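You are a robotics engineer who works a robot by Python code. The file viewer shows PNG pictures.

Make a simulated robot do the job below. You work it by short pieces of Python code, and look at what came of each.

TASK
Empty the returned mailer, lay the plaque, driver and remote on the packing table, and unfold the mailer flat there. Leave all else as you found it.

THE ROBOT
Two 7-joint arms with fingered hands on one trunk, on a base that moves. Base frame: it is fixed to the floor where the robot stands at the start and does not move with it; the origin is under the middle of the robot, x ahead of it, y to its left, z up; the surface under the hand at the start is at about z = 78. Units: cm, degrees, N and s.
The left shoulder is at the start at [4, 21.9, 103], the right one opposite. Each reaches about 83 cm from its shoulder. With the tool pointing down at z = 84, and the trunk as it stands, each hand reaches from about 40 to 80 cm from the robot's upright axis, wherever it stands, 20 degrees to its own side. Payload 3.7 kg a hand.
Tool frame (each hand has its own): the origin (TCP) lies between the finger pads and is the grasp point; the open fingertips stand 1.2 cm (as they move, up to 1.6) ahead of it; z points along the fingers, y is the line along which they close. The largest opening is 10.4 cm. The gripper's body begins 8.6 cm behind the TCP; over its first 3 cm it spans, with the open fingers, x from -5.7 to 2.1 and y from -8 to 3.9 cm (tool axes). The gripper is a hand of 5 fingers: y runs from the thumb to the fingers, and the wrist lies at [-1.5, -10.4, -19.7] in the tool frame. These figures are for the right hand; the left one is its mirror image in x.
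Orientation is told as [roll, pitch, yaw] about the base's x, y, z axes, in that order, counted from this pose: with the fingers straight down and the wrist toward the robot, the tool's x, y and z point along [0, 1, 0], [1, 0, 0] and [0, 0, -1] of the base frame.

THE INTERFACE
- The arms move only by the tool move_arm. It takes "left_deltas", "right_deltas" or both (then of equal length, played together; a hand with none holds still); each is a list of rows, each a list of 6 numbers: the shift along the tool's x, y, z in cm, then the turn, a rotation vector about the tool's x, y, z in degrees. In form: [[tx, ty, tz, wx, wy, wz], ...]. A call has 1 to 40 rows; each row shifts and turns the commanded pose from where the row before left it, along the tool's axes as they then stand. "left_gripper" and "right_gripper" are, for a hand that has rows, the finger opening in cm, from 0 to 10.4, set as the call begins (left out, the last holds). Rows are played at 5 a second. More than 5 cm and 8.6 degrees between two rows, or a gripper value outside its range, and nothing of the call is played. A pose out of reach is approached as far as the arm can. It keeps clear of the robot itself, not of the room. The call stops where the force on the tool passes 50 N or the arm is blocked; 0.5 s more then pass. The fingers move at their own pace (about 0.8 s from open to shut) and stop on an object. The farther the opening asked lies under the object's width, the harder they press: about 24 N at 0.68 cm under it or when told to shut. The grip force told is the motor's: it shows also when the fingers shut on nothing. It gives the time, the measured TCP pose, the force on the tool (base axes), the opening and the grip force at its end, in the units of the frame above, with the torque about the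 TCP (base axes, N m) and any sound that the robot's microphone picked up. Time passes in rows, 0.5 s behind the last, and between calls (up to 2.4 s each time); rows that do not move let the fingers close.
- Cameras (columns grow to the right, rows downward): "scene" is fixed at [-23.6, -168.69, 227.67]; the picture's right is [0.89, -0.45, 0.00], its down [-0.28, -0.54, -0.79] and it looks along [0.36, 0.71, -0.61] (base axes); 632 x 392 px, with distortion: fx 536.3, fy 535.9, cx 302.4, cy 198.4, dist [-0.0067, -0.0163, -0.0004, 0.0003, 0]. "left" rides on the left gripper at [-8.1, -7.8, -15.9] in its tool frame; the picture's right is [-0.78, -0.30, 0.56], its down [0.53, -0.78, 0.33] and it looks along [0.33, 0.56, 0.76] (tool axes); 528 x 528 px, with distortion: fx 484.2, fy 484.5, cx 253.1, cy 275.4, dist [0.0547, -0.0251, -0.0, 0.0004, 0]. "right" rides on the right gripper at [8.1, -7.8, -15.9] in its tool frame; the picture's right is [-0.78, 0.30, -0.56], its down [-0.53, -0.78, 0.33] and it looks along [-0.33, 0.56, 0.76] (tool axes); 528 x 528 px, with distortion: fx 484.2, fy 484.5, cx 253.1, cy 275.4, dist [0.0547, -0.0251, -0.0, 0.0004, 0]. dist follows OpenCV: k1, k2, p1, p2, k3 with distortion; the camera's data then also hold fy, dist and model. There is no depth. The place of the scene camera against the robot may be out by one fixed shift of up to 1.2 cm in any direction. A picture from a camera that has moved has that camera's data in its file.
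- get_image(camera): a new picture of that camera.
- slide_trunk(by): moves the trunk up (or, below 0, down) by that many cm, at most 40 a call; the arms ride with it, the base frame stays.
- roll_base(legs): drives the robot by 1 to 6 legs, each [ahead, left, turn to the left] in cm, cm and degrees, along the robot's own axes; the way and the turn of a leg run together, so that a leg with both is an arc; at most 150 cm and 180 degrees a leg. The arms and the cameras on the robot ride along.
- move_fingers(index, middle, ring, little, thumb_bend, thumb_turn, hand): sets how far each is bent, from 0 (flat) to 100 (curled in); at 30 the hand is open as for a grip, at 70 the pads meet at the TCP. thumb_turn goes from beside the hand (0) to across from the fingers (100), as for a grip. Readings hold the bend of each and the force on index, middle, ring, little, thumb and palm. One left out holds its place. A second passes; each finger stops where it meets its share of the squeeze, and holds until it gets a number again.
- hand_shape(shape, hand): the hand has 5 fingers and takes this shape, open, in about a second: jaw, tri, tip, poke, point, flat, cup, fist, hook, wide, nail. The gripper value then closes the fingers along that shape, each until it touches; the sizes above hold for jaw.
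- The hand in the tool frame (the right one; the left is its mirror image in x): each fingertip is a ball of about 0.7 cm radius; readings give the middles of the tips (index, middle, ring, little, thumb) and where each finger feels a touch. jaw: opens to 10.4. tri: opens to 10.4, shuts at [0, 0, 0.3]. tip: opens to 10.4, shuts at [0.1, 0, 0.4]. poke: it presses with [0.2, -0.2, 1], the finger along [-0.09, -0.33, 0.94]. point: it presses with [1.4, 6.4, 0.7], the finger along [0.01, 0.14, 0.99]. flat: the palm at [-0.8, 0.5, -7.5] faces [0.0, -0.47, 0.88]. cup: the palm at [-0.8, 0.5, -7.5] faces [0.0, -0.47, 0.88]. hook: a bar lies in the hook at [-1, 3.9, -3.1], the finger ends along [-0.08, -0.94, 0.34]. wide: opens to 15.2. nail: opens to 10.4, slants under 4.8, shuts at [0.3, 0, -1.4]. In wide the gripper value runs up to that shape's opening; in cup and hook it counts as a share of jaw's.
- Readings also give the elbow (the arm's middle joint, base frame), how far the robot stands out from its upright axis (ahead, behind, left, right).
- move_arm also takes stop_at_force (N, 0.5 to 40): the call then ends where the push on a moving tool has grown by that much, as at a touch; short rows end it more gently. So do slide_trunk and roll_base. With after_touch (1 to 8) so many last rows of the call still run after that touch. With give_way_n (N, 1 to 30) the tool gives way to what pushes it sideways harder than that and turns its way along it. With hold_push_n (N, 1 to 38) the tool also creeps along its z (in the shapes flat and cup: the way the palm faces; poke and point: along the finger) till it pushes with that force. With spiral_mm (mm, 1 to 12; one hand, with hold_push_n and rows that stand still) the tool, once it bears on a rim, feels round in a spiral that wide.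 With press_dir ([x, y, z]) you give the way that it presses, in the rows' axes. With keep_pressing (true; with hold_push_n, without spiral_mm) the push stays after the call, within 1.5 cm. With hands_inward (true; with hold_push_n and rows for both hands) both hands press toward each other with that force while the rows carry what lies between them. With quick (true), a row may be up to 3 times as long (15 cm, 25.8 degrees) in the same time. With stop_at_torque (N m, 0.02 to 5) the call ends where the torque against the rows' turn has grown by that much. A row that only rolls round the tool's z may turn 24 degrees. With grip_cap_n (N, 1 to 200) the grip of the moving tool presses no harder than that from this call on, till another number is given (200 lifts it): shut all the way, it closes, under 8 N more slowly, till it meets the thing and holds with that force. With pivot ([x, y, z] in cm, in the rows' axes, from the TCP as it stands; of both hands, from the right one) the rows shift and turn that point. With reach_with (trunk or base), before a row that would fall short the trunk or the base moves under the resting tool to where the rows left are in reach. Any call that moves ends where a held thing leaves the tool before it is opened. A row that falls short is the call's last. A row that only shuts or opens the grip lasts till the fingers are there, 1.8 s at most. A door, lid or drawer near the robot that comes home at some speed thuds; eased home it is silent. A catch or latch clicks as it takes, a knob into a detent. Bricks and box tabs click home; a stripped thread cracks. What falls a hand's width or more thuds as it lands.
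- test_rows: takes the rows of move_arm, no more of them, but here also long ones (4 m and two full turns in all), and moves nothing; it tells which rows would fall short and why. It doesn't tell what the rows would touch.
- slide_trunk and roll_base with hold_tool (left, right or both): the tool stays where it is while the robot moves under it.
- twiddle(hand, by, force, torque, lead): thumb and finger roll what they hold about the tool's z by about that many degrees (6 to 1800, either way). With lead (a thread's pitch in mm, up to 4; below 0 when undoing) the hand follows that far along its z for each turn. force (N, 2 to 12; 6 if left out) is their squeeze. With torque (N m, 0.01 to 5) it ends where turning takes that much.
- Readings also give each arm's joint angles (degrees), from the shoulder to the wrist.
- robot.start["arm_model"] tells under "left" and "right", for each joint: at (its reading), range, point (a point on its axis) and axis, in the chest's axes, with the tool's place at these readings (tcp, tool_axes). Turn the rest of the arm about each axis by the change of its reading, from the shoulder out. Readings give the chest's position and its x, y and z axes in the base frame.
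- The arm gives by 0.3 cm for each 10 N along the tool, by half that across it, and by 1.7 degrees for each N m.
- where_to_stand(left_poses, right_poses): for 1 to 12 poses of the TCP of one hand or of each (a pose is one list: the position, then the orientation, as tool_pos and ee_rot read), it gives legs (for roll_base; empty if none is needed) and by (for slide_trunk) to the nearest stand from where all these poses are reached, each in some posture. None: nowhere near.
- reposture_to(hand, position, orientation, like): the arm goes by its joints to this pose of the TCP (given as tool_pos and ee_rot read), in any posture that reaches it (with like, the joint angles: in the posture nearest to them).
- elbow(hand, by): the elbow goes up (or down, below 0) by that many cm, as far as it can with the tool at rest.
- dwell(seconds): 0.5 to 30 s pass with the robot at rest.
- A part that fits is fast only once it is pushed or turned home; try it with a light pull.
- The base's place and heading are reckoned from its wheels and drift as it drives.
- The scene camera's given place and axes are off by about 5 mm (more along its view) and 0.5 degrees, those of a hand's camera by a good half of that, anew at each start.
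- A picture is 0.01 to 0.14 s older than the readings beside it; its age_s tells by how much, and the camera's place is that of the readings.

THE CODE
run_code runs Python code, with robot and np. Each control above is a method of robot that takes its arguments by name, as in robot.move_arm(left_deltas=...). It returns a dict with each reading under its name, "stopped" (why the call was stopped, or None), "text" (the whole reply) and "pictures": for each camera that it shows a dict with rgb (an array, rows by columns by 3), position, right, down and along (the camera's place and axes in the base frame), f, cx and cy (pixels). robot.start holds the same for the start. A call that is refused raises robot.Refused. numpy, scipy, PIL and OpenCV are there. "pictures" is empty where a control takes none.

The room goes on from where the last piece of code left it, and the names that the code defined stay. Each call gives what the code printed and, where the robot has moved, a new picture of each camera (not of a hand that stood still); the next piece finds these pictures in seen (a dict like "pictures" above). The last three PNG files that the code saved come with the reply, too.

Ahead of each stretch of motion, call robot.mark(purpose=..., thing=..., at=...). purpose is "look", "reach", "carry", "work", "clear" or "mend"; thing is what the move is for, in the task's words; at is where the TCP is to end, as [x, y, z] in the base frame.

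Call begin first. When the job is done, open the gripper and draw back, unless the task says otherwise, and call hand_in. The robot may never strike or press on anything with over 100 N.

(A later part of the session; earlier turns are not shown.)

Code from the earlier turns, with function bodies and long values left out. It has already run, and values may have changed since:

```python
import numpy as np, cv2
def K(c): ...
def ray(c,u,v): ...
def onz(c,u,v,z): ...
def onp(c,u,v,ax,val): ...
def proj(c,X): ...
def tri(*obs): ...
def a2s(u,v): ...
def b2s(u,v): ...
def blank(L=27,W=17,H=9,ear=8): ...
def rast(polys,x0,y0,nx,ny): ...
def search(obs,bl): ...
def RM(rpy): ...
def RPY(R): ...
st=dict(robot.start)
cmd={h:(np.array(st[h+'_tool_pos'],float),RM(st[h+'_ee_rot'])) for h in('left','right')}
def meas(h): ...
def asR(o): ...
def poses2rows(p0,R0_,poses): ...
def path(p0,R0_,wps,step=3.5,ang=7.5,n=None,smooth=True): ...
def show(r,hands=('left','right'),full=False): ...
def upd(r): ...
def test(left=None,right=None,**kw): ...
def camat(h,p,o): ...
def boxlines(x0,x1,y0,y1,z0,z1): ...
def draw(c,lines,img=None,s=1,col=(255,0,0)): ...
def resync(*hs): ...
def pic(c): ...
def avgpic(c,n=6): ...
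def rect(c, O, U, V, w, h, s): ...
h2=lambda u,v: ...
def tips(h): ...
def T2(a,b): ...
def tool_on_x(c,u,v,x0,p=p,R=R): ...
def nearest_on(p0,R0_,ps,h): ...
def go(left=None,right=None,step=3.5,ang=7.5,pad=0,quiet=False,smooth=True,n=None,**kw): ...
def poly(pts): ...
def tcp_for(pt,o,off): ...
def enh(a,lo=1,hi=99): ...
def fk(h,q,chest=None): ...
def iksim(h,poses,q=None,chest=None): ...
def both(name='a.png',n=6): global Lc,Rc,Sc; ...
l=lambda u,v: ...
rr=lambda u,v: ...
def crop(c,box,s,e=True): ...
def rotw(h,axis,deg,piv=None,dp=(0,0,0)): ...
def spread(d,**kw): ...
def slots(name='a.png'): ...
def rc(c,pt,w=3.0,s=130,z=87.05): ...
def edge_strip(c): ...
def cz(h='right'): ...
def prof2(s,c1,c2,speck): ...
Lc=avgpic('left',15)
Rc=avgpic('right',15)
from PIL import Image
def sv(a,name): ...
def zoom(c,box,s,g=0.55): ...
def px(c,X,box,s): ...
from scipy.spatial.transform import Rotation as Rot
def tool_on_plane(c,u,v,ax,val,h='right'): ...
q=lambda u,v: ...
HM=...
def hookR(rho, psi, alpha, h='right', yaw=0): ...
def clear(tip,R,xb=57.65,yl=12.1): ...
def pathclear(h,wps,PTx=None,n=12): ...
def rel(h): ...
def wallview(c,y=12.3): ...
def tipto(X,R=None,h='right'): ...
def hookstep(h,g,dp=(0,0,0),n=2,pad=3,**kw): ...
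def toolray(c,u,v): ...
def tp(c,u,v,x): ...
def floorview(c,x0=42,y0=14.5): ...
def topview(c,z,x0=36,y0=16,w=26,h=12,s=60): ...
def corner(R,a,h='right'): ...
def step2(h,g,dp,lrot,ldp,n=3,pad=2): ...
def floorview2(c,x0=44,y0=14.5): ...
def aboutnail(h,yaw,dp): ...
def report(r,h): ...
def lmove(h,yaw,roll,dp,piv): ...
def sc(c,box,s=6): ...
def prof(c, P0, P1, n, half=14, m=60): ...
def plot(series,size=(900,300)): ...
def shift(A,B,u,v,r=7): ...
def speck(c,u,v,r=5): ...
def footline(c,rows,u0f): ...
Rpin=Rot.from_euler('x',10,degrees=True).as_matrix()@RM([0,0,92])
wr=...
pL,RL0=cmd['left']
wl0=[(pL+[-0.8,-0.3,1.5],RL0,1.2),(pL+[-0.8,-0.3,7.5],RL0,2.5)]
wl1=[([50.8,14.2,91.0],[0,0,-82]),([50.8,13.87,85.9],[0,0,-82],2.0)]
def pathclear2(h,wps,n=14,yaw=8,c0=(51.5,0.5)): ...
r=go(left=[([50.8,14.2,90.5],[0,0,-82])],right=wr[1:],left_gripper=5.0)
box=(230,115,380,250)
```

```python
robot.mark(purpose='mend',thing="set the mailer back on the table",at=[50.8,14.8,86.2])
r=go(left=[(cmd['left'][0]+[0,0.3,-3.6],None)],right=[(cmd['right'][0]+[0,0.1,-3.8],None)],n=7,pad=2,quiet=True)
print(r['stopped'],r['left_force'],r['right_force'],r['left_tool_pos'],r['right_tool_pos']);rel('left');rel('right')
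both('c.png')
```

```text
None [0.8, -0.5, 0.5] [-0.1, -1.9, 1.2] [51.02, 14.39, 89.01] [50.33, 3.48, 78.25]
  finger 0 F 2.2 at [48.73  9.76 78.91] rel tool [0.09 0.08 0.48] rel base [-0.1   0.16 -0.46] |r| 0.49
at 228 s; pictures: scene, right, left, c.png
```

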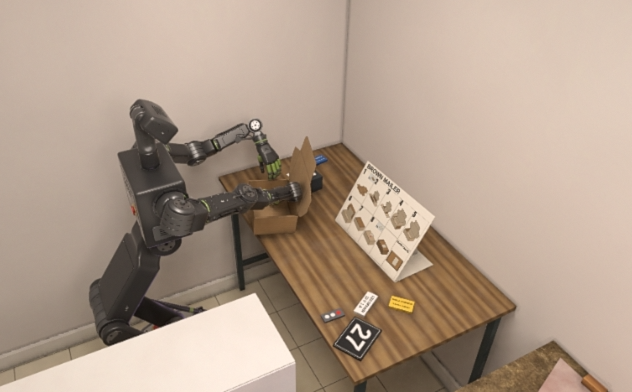

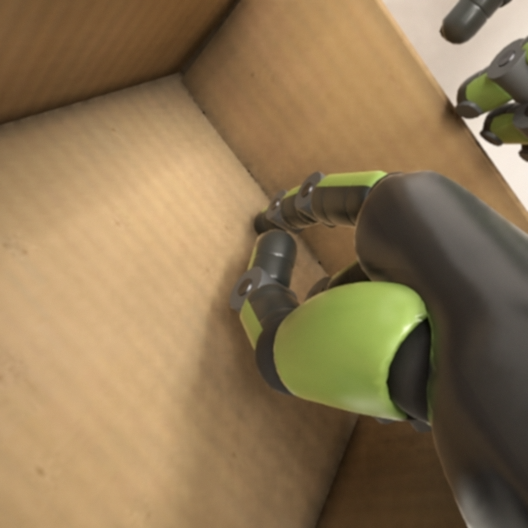

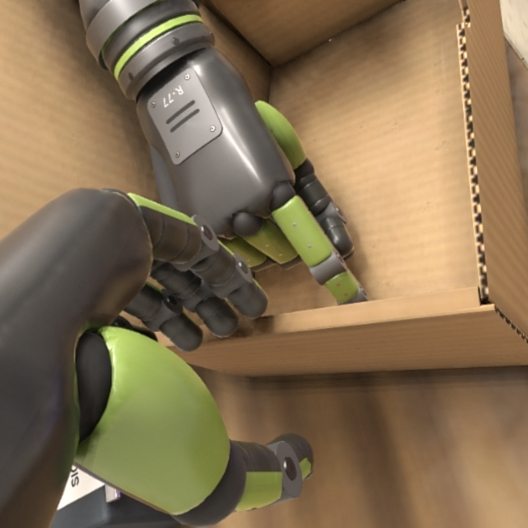

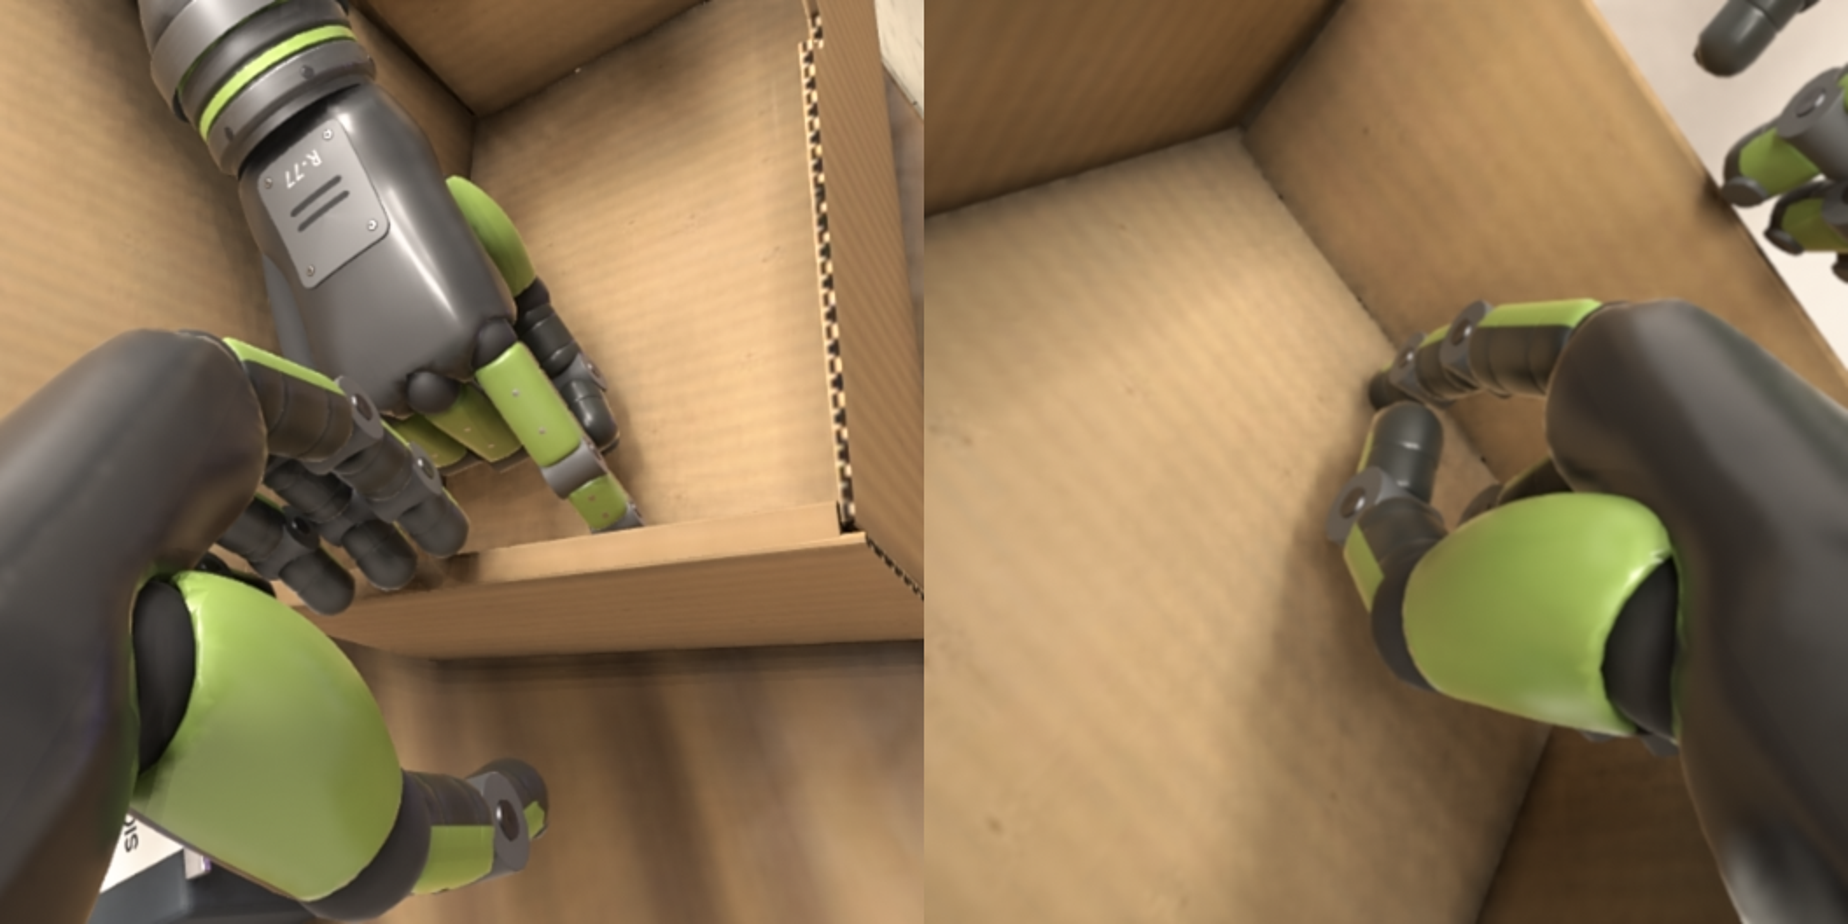

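```python
resync('left','right')
box=(230,115,380,250)
sv(np.hstack([sc(Sc,box,6),zoom(Lc,(270,0,420,135),6,0.8)]),'a.png')
sv(np.vstack([topview(Lc,87.05,x0=33,y0=19,w=30,h=14,s=50),topview(Rc,78.25,x0=33,y0=19,w=30,h=14,s=50)]),'b.png')
print('hole',onz(Lc,*l(578,70),78.2).round(1),onz(Lc,*l(578,70),78.9).round(1),'right back floor corner',onz(Lc,*l(473,117),78.25).round(1))
print('tri front-left top inner',tri((Lc,*l(835,503)),(Sc,230+172/6,115+370/6)))
print(tips('left').round(2),tips('right').round(2),st['right_joint angles'])
```

```text
hole [ 45.1 -13.3  78.2] [ 45.1 -12.4  78.9] right back floor corner [ 50.5 -14.9  78.2]
tri front-left top inner (array([44.79, 14.06, 89.66]), [2.43, 2.43])
[[50.95 11.25 88.51]
 [52.61 11.35 88.66]
 [54.25 11.53 88.93]
 [55.73 11.59 90.27]
 [50.49 17.63 88.68]] [[48.83  9.6  79.36]
 [51.27  1.76 83.79]
 [52.89  1.36 84.28]
 [54.16  1.37 84.63]
 [48.43  5.98 81.48]] [66.8, -21.3, -70.2, 1.1, 113.1, -60.1, -92.1]
at 228 s; pictures: a.png, b.png
```

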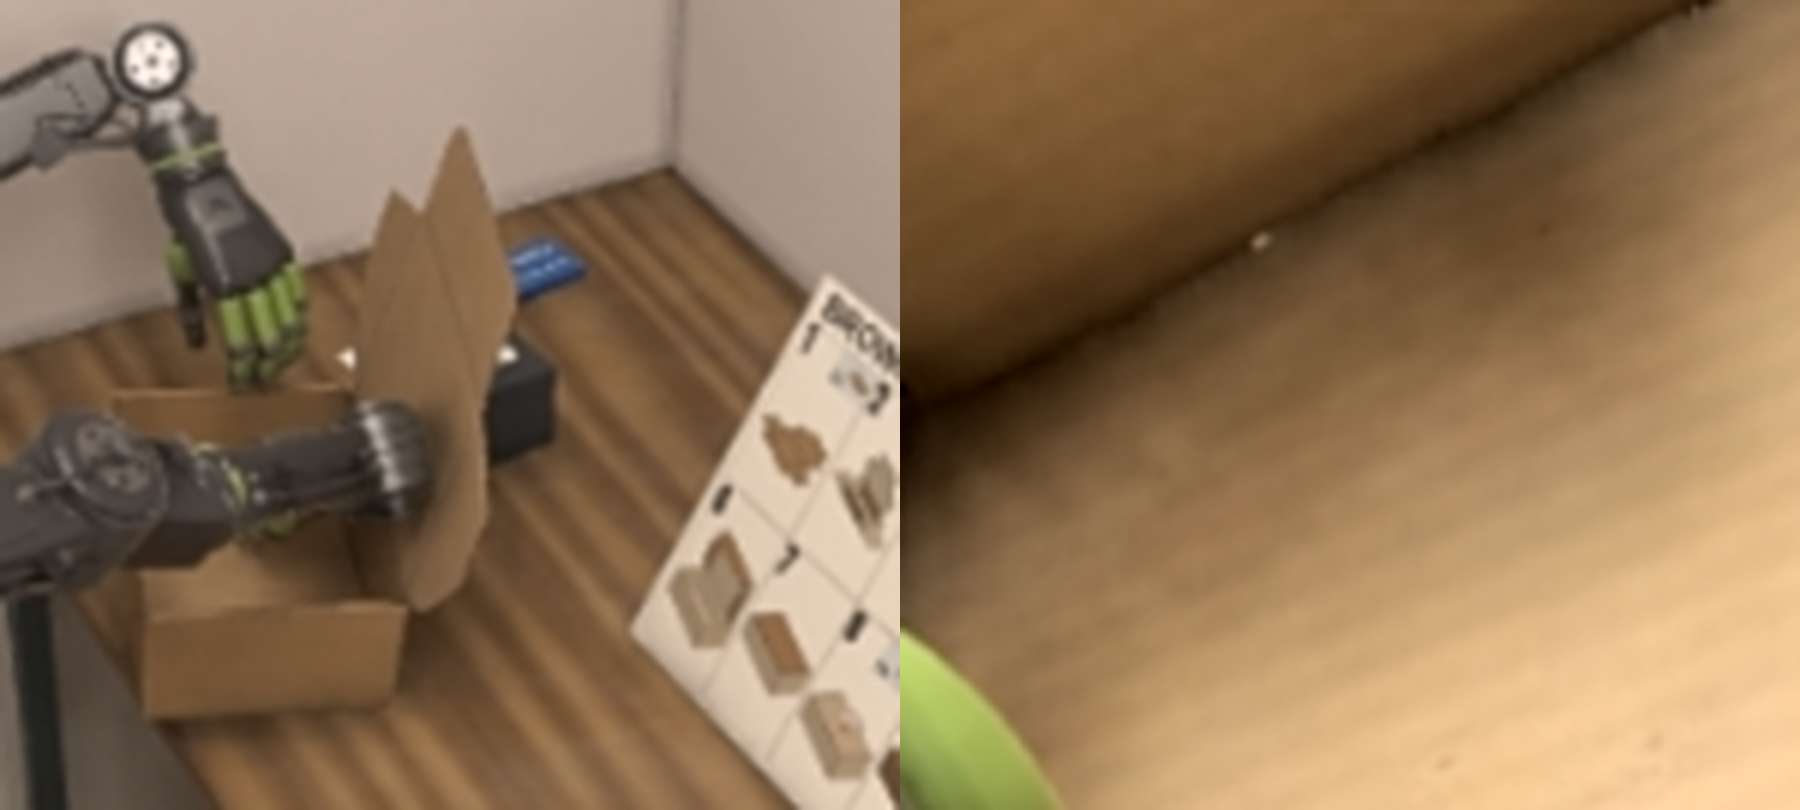

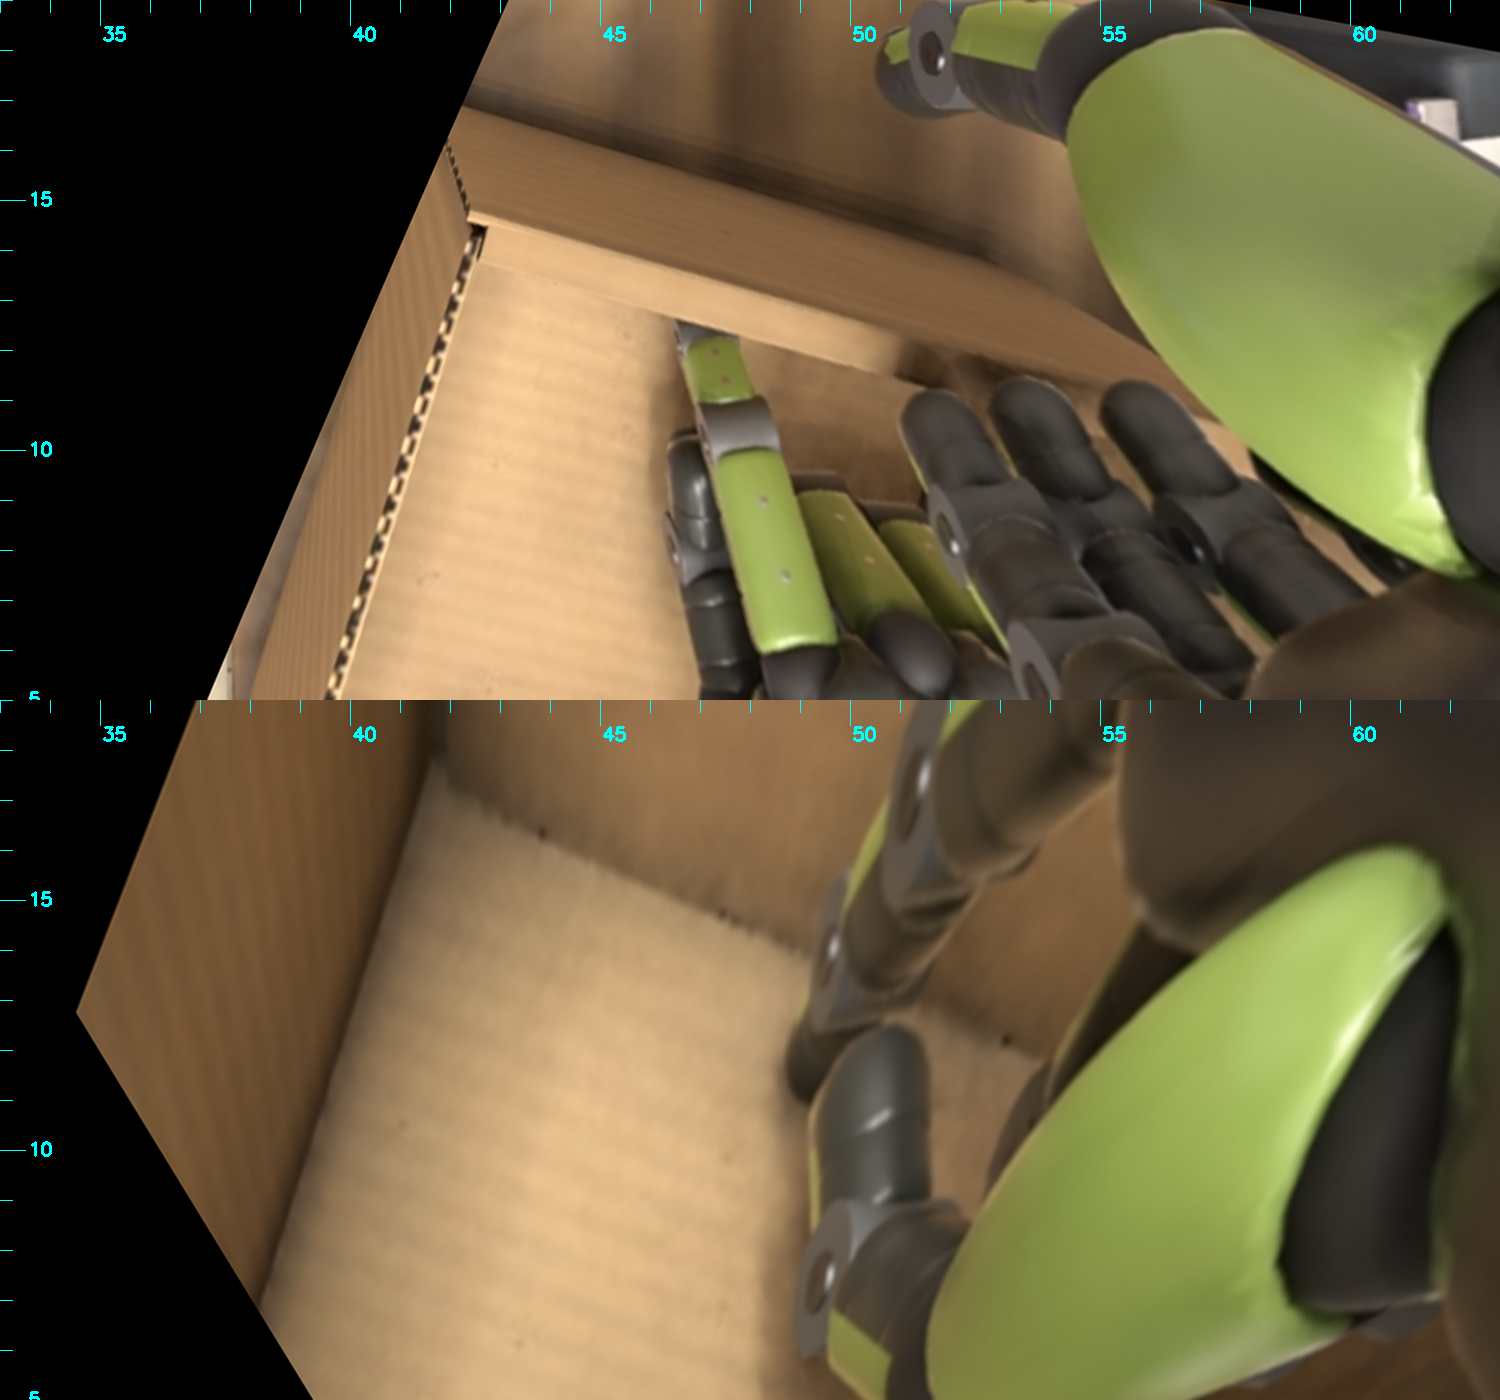

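```python
robot.mark(purpose='mend',thing="let the mailer settle and take it by its left wall",at=[51,11.9,85.9])
wr=[([48.5,1.5,82],RM([2,-8,88])),([44,-6,91],Rpin)]
wl=[([51,13.8,90.3],[0,0,-86],1.0),([51,12.0,90.3],[0,0,-107])]
r=go(left=wl,right=wr)
both('c.png');sv(topview(Lc,87.05,x0=33,y0=19,w=30,h=14,s=50),'b.png')
```

```text
t 230.0 stopped None
left pos [50.99, 12.1, 90.35] rot [0.2, -0.2, -106.9] F [-0.1, 0.4, 0.0] T [0.03, 0.0, 0.0] open 4.97 grip 0.1 ff [0.0, 0.0, 0.0, 0.1, 0.0, 0.0]
   q [59.9, 24.5, -29.2, 51.7, 76.7, -107.2, -91.1] elbow [26.27, 23.17, 105.21]
right pos [44.01, -5.86, 91.23] rot [-0.4, -9.9, 91.8] F [-0.4, 0.5, -0.3] T [-0.02, 0.01, 0.0] open 9.6 grip 0.0 ff [0.0, 0.0, 0.0, 0.0, 0.1, 0.1]
   q [74.4, 23.3, -83.7, 83.3, 105.9, -50.2, -44.2] elbow [28.96, -43.79, 110.06]
    left joints allow a turn about the tool's z of: [40.0, -210.0] | right joints allow a turn about the tool's z of: [200.0, -120.0]
at 230 s; pictures: scene, right, left, c.png, b.png
```

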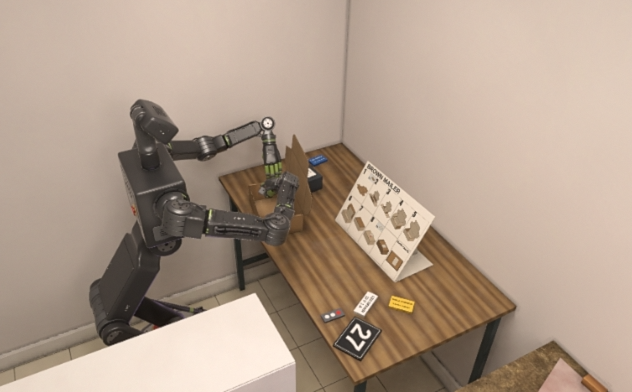

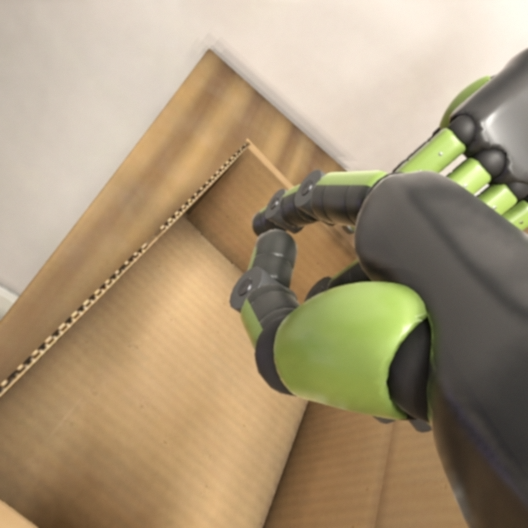

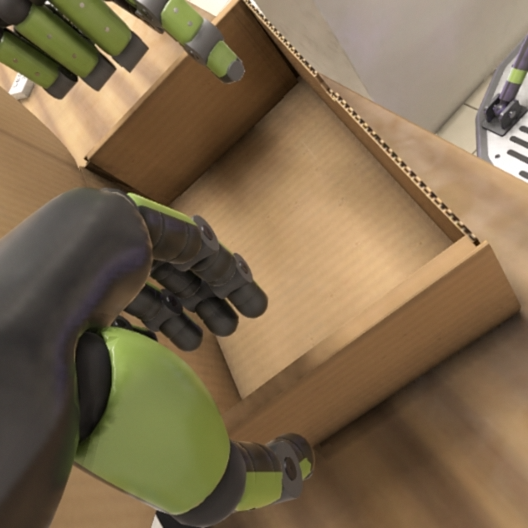

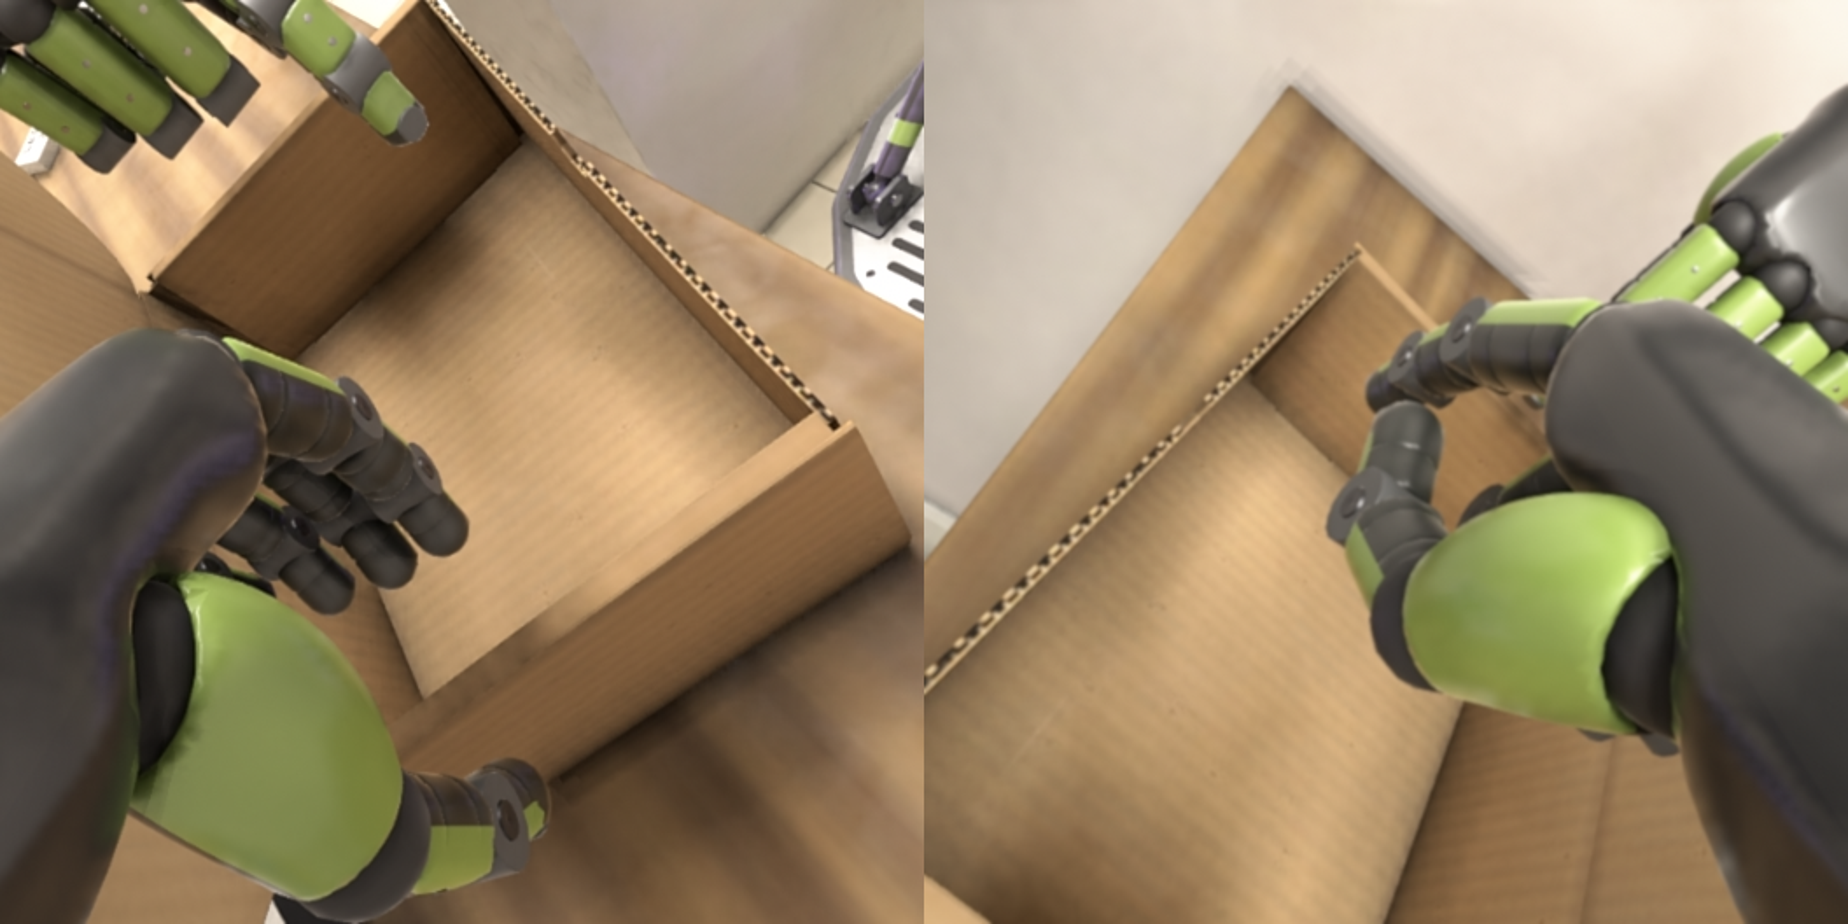

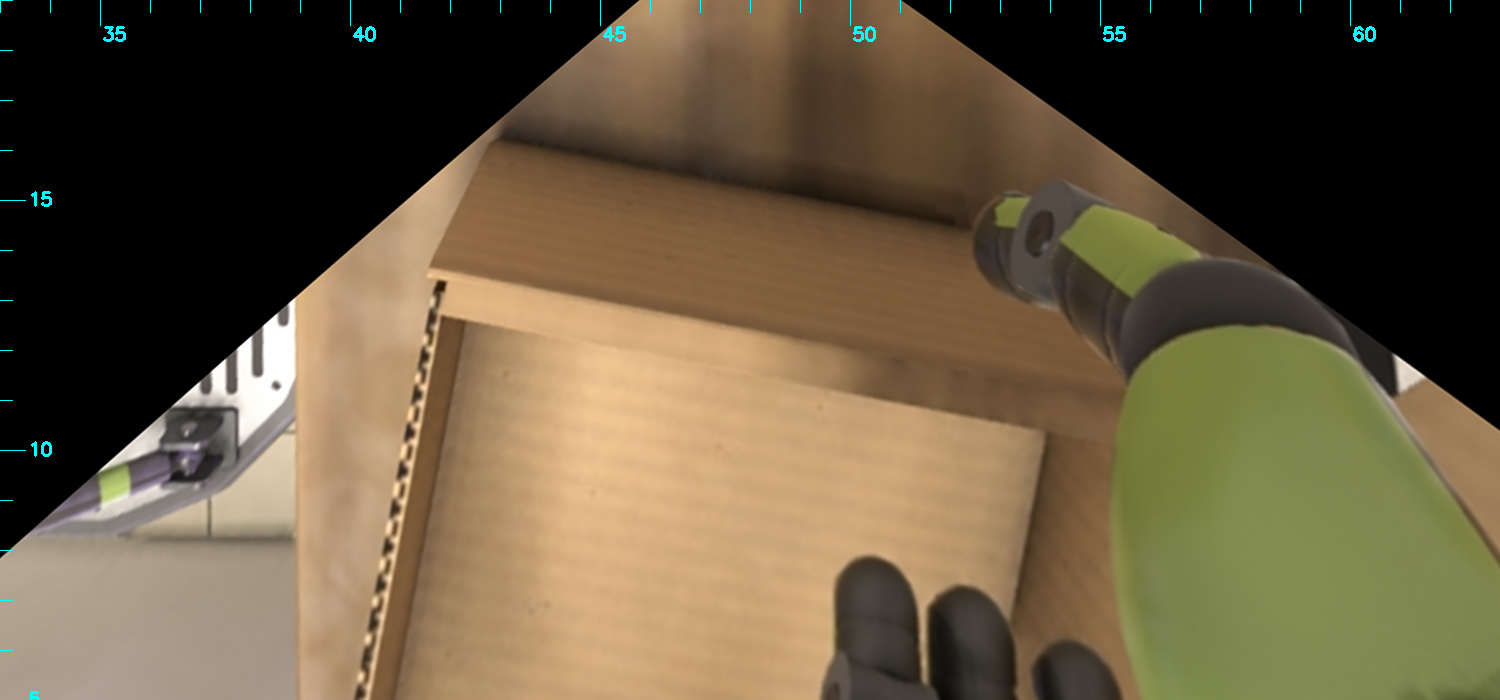

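```python
import inspect, time
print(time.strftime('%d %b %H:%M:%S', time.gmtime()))
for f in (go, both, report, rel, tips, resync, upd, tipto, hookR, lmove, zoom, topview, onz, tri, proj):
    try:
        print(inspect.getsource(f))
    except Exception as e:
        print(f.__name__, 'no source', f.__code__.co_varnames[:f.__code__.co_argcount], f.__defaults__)
both('now')
```

```text
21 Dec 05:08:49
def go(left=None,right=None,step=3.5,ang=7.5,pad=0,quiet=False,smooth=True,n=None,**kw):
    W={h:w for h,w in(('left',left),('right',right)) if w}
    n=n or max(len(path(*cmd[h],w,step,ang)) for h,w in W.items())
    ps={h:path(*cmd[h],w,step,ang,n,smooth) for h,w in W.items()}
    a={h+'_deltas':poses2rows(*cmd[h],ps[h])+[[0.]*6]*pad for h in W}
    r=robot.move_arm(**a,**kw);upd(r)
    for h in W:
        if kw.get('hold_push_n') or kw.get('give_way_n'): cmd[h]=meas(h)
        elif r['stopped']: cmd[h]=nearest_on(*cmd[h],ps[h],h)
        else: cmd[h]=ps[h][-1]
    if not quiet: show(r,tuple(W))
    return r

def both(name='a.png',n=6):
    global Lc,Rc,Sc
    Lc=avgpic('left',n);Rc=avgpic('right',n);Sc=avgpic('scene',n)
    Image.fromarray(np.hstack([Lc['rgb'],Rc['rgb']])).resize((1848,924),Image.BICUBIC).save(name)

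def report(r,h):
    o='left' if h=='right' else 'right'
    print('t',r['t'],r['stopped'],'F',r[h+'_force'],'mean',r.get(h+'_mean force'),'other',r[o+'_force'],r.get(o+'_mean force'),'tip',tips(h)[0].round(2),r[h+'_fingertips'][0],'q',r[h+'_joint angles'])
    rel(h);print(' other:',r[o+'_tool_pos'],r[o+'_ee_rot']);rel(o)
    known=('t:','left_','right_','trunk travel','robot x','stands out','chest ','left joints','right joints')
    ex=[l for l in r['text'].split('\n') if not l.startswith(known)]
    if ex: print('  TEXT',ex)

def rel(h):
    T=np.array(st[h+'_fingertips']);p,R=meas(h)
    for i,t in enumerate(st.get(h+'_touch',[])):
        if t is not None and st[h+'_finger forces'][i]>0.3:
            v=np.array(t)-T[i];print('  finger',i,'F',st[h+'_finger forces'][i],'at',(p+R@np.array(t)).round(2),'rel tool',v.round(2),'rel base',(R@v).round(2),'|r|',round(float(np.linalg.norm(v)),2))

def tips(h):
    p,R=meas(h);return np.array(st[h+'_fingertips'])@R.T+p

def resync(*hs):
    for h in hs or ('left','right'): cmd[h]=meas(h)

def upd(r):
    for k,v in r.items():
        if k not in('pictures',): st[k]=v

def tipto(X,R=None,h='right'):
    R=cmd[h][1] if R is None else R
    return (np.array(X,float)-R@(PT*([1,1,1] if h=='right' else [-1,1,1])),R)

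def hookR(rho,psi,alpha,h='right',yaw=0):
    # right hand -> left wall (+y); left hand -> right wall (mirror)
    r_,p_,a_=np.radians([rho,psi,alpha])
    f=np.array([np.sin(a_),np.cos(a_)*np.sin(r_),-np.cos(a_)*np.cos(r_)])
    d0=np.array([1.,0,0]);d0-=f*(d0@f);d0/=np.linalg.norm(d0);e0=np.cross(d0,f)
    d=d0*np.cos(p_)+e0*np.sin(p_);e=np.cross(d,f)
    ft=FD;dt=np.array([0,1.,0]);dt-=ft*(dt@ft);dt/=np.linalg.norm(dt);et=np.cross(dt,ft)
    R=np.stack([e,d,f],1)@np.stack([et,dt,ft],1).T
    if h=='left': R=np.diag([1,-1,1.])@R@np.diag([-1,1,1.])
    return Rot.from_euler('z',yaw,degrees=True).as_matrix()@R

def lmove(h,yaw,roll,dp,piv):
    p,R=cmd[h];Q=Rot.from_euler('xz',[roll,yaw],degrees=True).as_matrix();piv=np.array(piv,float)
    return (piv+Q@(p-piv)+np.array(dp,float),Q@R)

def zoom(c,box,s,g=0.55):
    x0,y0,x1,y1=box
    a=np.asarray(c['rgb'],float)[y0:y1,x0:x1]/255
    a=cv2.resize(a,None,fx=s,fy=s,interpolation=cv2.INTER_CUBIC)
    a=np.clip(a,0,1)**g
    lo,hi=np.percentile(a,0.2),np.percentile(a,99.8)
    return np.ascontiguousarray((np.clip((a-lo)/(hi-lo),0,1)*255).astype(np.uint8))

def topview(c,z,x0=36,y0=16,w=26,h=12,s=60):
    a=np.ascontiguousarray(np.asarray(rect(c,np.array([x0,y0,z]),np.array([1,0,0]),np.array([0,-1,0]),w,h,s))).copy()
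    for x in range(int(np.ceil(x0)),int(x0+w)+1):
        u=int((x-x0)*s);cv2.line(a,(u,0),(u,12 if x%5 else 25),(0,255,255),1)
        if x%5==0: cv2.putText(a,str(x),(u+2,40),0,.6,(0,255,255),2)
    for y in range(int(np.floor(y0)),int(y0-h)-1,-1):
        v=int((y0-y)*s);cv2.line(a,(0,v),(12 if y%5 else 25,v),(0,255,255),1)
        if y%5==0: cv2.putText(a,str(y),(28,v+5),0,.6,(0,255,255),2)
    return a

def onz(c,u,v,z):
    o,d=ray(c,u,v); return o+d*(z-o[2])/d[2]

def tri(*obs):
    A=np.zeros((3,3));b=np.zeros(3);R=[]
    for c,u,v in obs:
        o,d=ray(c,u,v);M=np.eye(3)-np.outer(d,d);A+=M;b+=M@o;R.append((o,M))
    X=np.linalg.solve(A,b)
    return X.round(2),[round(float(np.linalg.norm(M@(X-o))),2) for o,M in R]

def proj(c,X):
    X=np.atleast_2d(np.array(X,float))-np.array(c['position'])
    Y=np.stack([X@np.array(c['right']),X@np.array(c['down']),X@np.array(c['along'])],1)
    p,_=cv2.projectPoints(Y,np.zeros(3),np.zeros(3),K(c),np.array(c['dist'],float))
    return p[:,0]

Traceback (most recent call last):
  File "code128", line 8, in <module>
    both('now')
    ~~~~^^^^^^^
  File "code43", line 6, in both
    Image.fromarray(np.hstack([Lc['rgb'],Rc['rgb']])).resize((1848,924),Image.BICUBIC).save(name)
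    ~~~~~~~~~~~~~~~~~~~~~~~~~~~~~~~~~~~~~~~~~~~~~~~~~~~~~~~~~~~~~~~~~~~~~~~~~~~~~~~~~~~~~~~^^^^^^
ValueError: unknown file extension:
at 230 s; pictures: none, as the robot has not moved
```

```python
both('now.png')
sv(sc(Sc,(150,60,520,330),4) if False else np.asarray(Image.fromarray(Sc['rgb']).resize((1580,980),Image.BICUBIC)),'scene.png')
print(st['text'])
```

```text
t: 230.0
left_tool_pos: [50.99, 12.1, 90.35]
left_ee_rot: [0.2, -0.2, -106.9]
left_force: [-0.1, 0.4, 0.0]
left_ft_torque: [0.03, 0.0, 0.0]
left_opening: 4.97
left_grip_force: 0.1
left_shape: wide
left_bend: [51.0, 51.0, 51.0, 50.0, 51.0, 100.0]
left_finger forces: [0.0, 0.0, 0.0, 0.1, 0.0, 0.0]
left_fingertips: [[-0.54, 3.1, 0.49], [1.11, 3.25, 0.33], [2.76, 3.32, 0.06], [4.23, 3.48, -1.29], [-0.03, -3.28, 0.34]]
left_joint angles: [59.9, 24.5, -29.2, 51.7, 76.7, -107.2, -91.1]
left_elbow: [26.27, 23.17, 105.21]
right_tool_pos: [44.01, -5.86, 91.23]
right_ee_rot: [-0.4, -9.9, 91.8]
right_force: [-0.4, 0.5, -0.3]
right_ft_torque: [-0.02, 0.01, 0.0]
right_opening: 9.6
right_grip_force: 0.0
right_shape: point
right_bend: [29.0, 100.0, 100.0, 100.0, 98.0, 87.0]
right_finger forces: [0.0, 0.0, 0.0, 0.0, 0.1, 0.1]
right_fingertips: [[1.45, 6.39, -0.03], [-0.88, -0.71, -5.77], [-2.48, -1.07, -6.33], [-3.75, -1.04, -6.68], [1.81, 3.11, -2.71]]
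right_joint angles: [74.4, 23.3, -83.7, 83.3, 105.9, -50.2, -44.2]
right_elbow: [28.96, -43.79, 110.06]
left joints allow a turn about the tool's z of: [40.0, -210.0]
right joints allow a turn about the tool's z of: [200.0, -120.0]
trunk travel left (down, up): [-42.1, 5.0]
robot x, y, heading: [-3.69, -11.25, -0.2]
stands out: [64.3, 32.9, 41.5, 39.4]
chest position: [-3.49, -10.91, 118.11]
chest axes: [[1.0, -0.0021, -0.0033], [0.0021, 1.0, -0.0009], [0.0033, 0.0009, 1.0]]
at 230 s; pictures: now.png, scene.png
```

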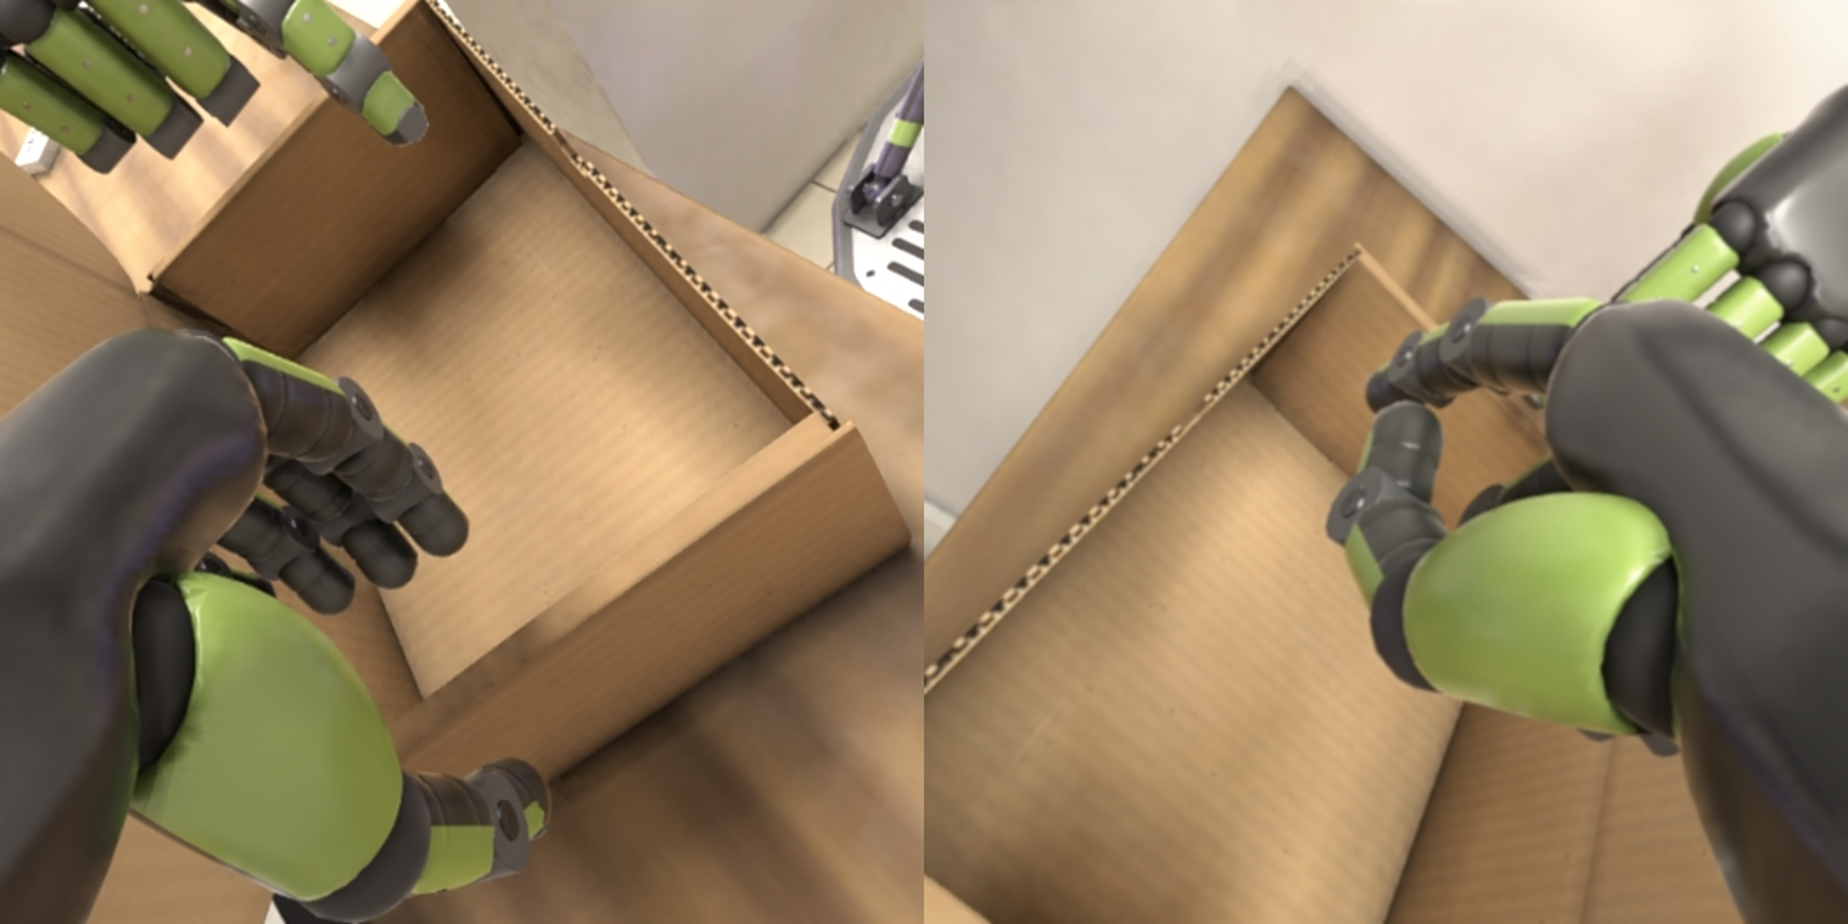

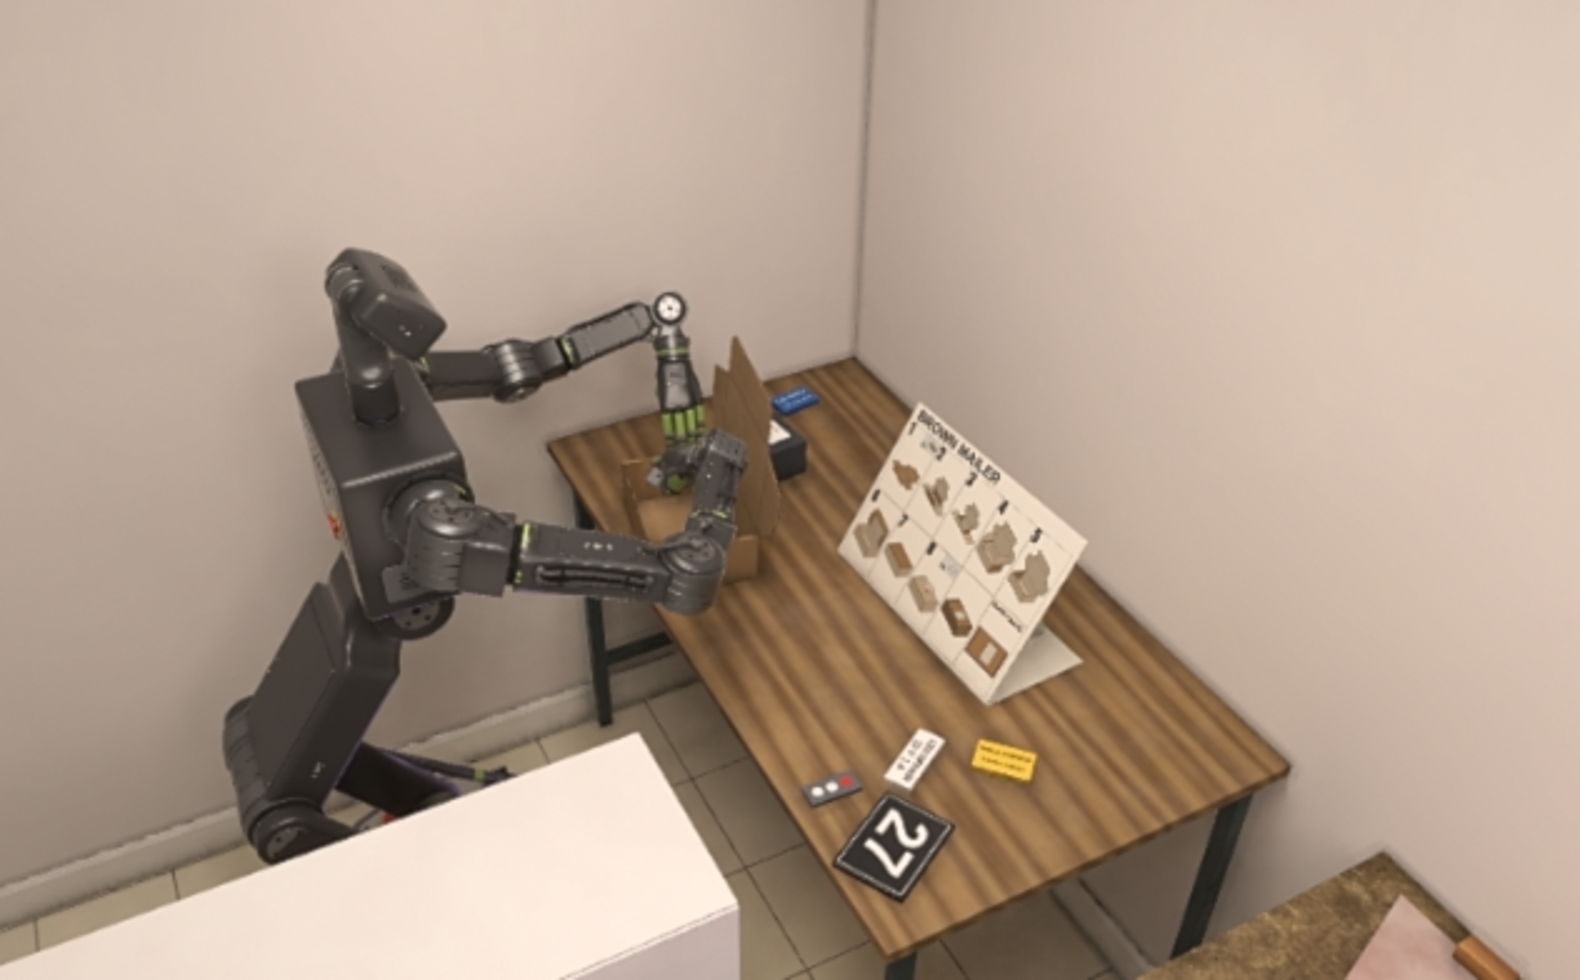

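```python
S=avgpic('scene',30)
sv(zoom(S,(325,150,445,290),9,1.0),'card.png')
L=avgpic('left',20)
sv(zoom(L,(150,50,330,230),7,0.6),'foot.png')
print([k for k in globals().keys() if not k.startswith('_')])
```

```text
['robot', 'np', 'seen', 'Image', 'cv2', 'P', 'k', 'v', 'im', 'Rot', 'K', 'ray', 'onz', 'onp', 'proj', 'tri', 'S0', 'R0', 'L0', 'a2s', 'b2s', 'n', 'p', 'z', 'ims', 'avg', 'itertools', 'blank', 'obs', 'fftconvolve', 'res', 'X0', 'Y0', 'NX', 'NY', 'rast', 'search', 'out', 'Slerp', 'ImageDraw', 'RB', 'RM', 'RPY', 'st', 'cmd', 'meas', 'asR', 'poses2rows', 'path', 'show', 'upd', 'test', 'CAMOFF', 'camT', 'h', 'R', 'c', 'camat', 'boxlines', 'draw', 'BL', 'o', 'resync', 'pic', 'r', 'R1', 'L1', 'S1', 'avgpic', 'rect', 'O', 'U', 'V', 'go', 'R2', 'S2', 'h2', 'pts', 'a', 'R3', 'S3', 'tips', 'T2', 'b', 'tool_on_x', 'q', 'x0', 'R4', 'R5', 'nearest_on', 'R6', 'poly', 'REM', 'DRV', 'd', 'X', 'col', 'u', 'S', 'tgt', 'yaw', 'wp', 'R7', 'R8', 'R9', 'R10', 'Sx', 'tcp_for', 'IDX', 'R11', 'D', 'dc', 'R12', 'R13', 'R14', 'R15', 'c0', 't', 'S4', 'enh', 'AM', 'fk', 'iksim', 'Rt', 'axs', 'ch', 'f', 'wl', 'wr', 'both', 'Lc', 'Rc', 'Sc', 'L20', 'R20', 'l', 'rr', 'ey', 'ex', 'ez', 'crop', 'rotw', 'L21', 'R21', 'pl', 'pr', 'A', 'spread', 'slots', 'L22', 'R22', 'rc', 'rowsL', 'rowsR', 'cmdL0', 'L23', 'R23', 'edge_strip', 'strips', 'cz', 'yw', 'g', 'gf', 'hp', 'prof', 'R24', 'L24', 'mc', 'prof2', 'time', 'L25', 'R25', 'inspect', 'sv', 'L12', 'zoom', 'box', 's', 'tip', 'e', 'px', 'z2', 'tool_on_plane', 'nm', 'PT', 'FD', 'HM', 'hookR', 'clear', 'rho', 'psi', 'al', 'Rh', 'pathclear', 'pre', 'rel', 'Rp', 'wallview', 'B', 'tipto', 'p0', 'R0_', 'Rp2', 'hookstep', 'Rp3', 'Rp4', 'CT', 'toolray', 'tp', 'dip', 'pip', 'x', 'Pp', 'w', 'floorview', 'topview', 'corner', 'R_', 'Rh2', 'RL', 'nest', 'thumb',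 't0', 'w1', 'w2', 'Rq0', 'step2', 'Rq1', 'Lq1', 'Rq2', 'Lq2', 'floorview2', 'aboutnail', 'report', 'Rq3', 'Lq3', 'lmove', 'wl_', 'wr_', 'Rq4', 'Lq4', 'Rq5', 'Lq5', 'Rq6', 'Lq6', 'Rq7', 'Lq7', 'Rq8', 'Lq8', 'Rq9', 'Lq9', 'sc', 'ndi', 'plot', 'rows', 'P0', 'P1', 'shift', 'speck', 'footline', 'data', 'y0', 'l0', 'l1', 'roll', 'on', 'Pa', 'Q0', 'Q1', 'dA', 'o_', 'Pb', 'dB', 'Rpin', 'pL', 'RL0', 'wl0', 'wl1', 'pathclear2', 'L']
at 230 s; pictures: card.png, foot.png
```

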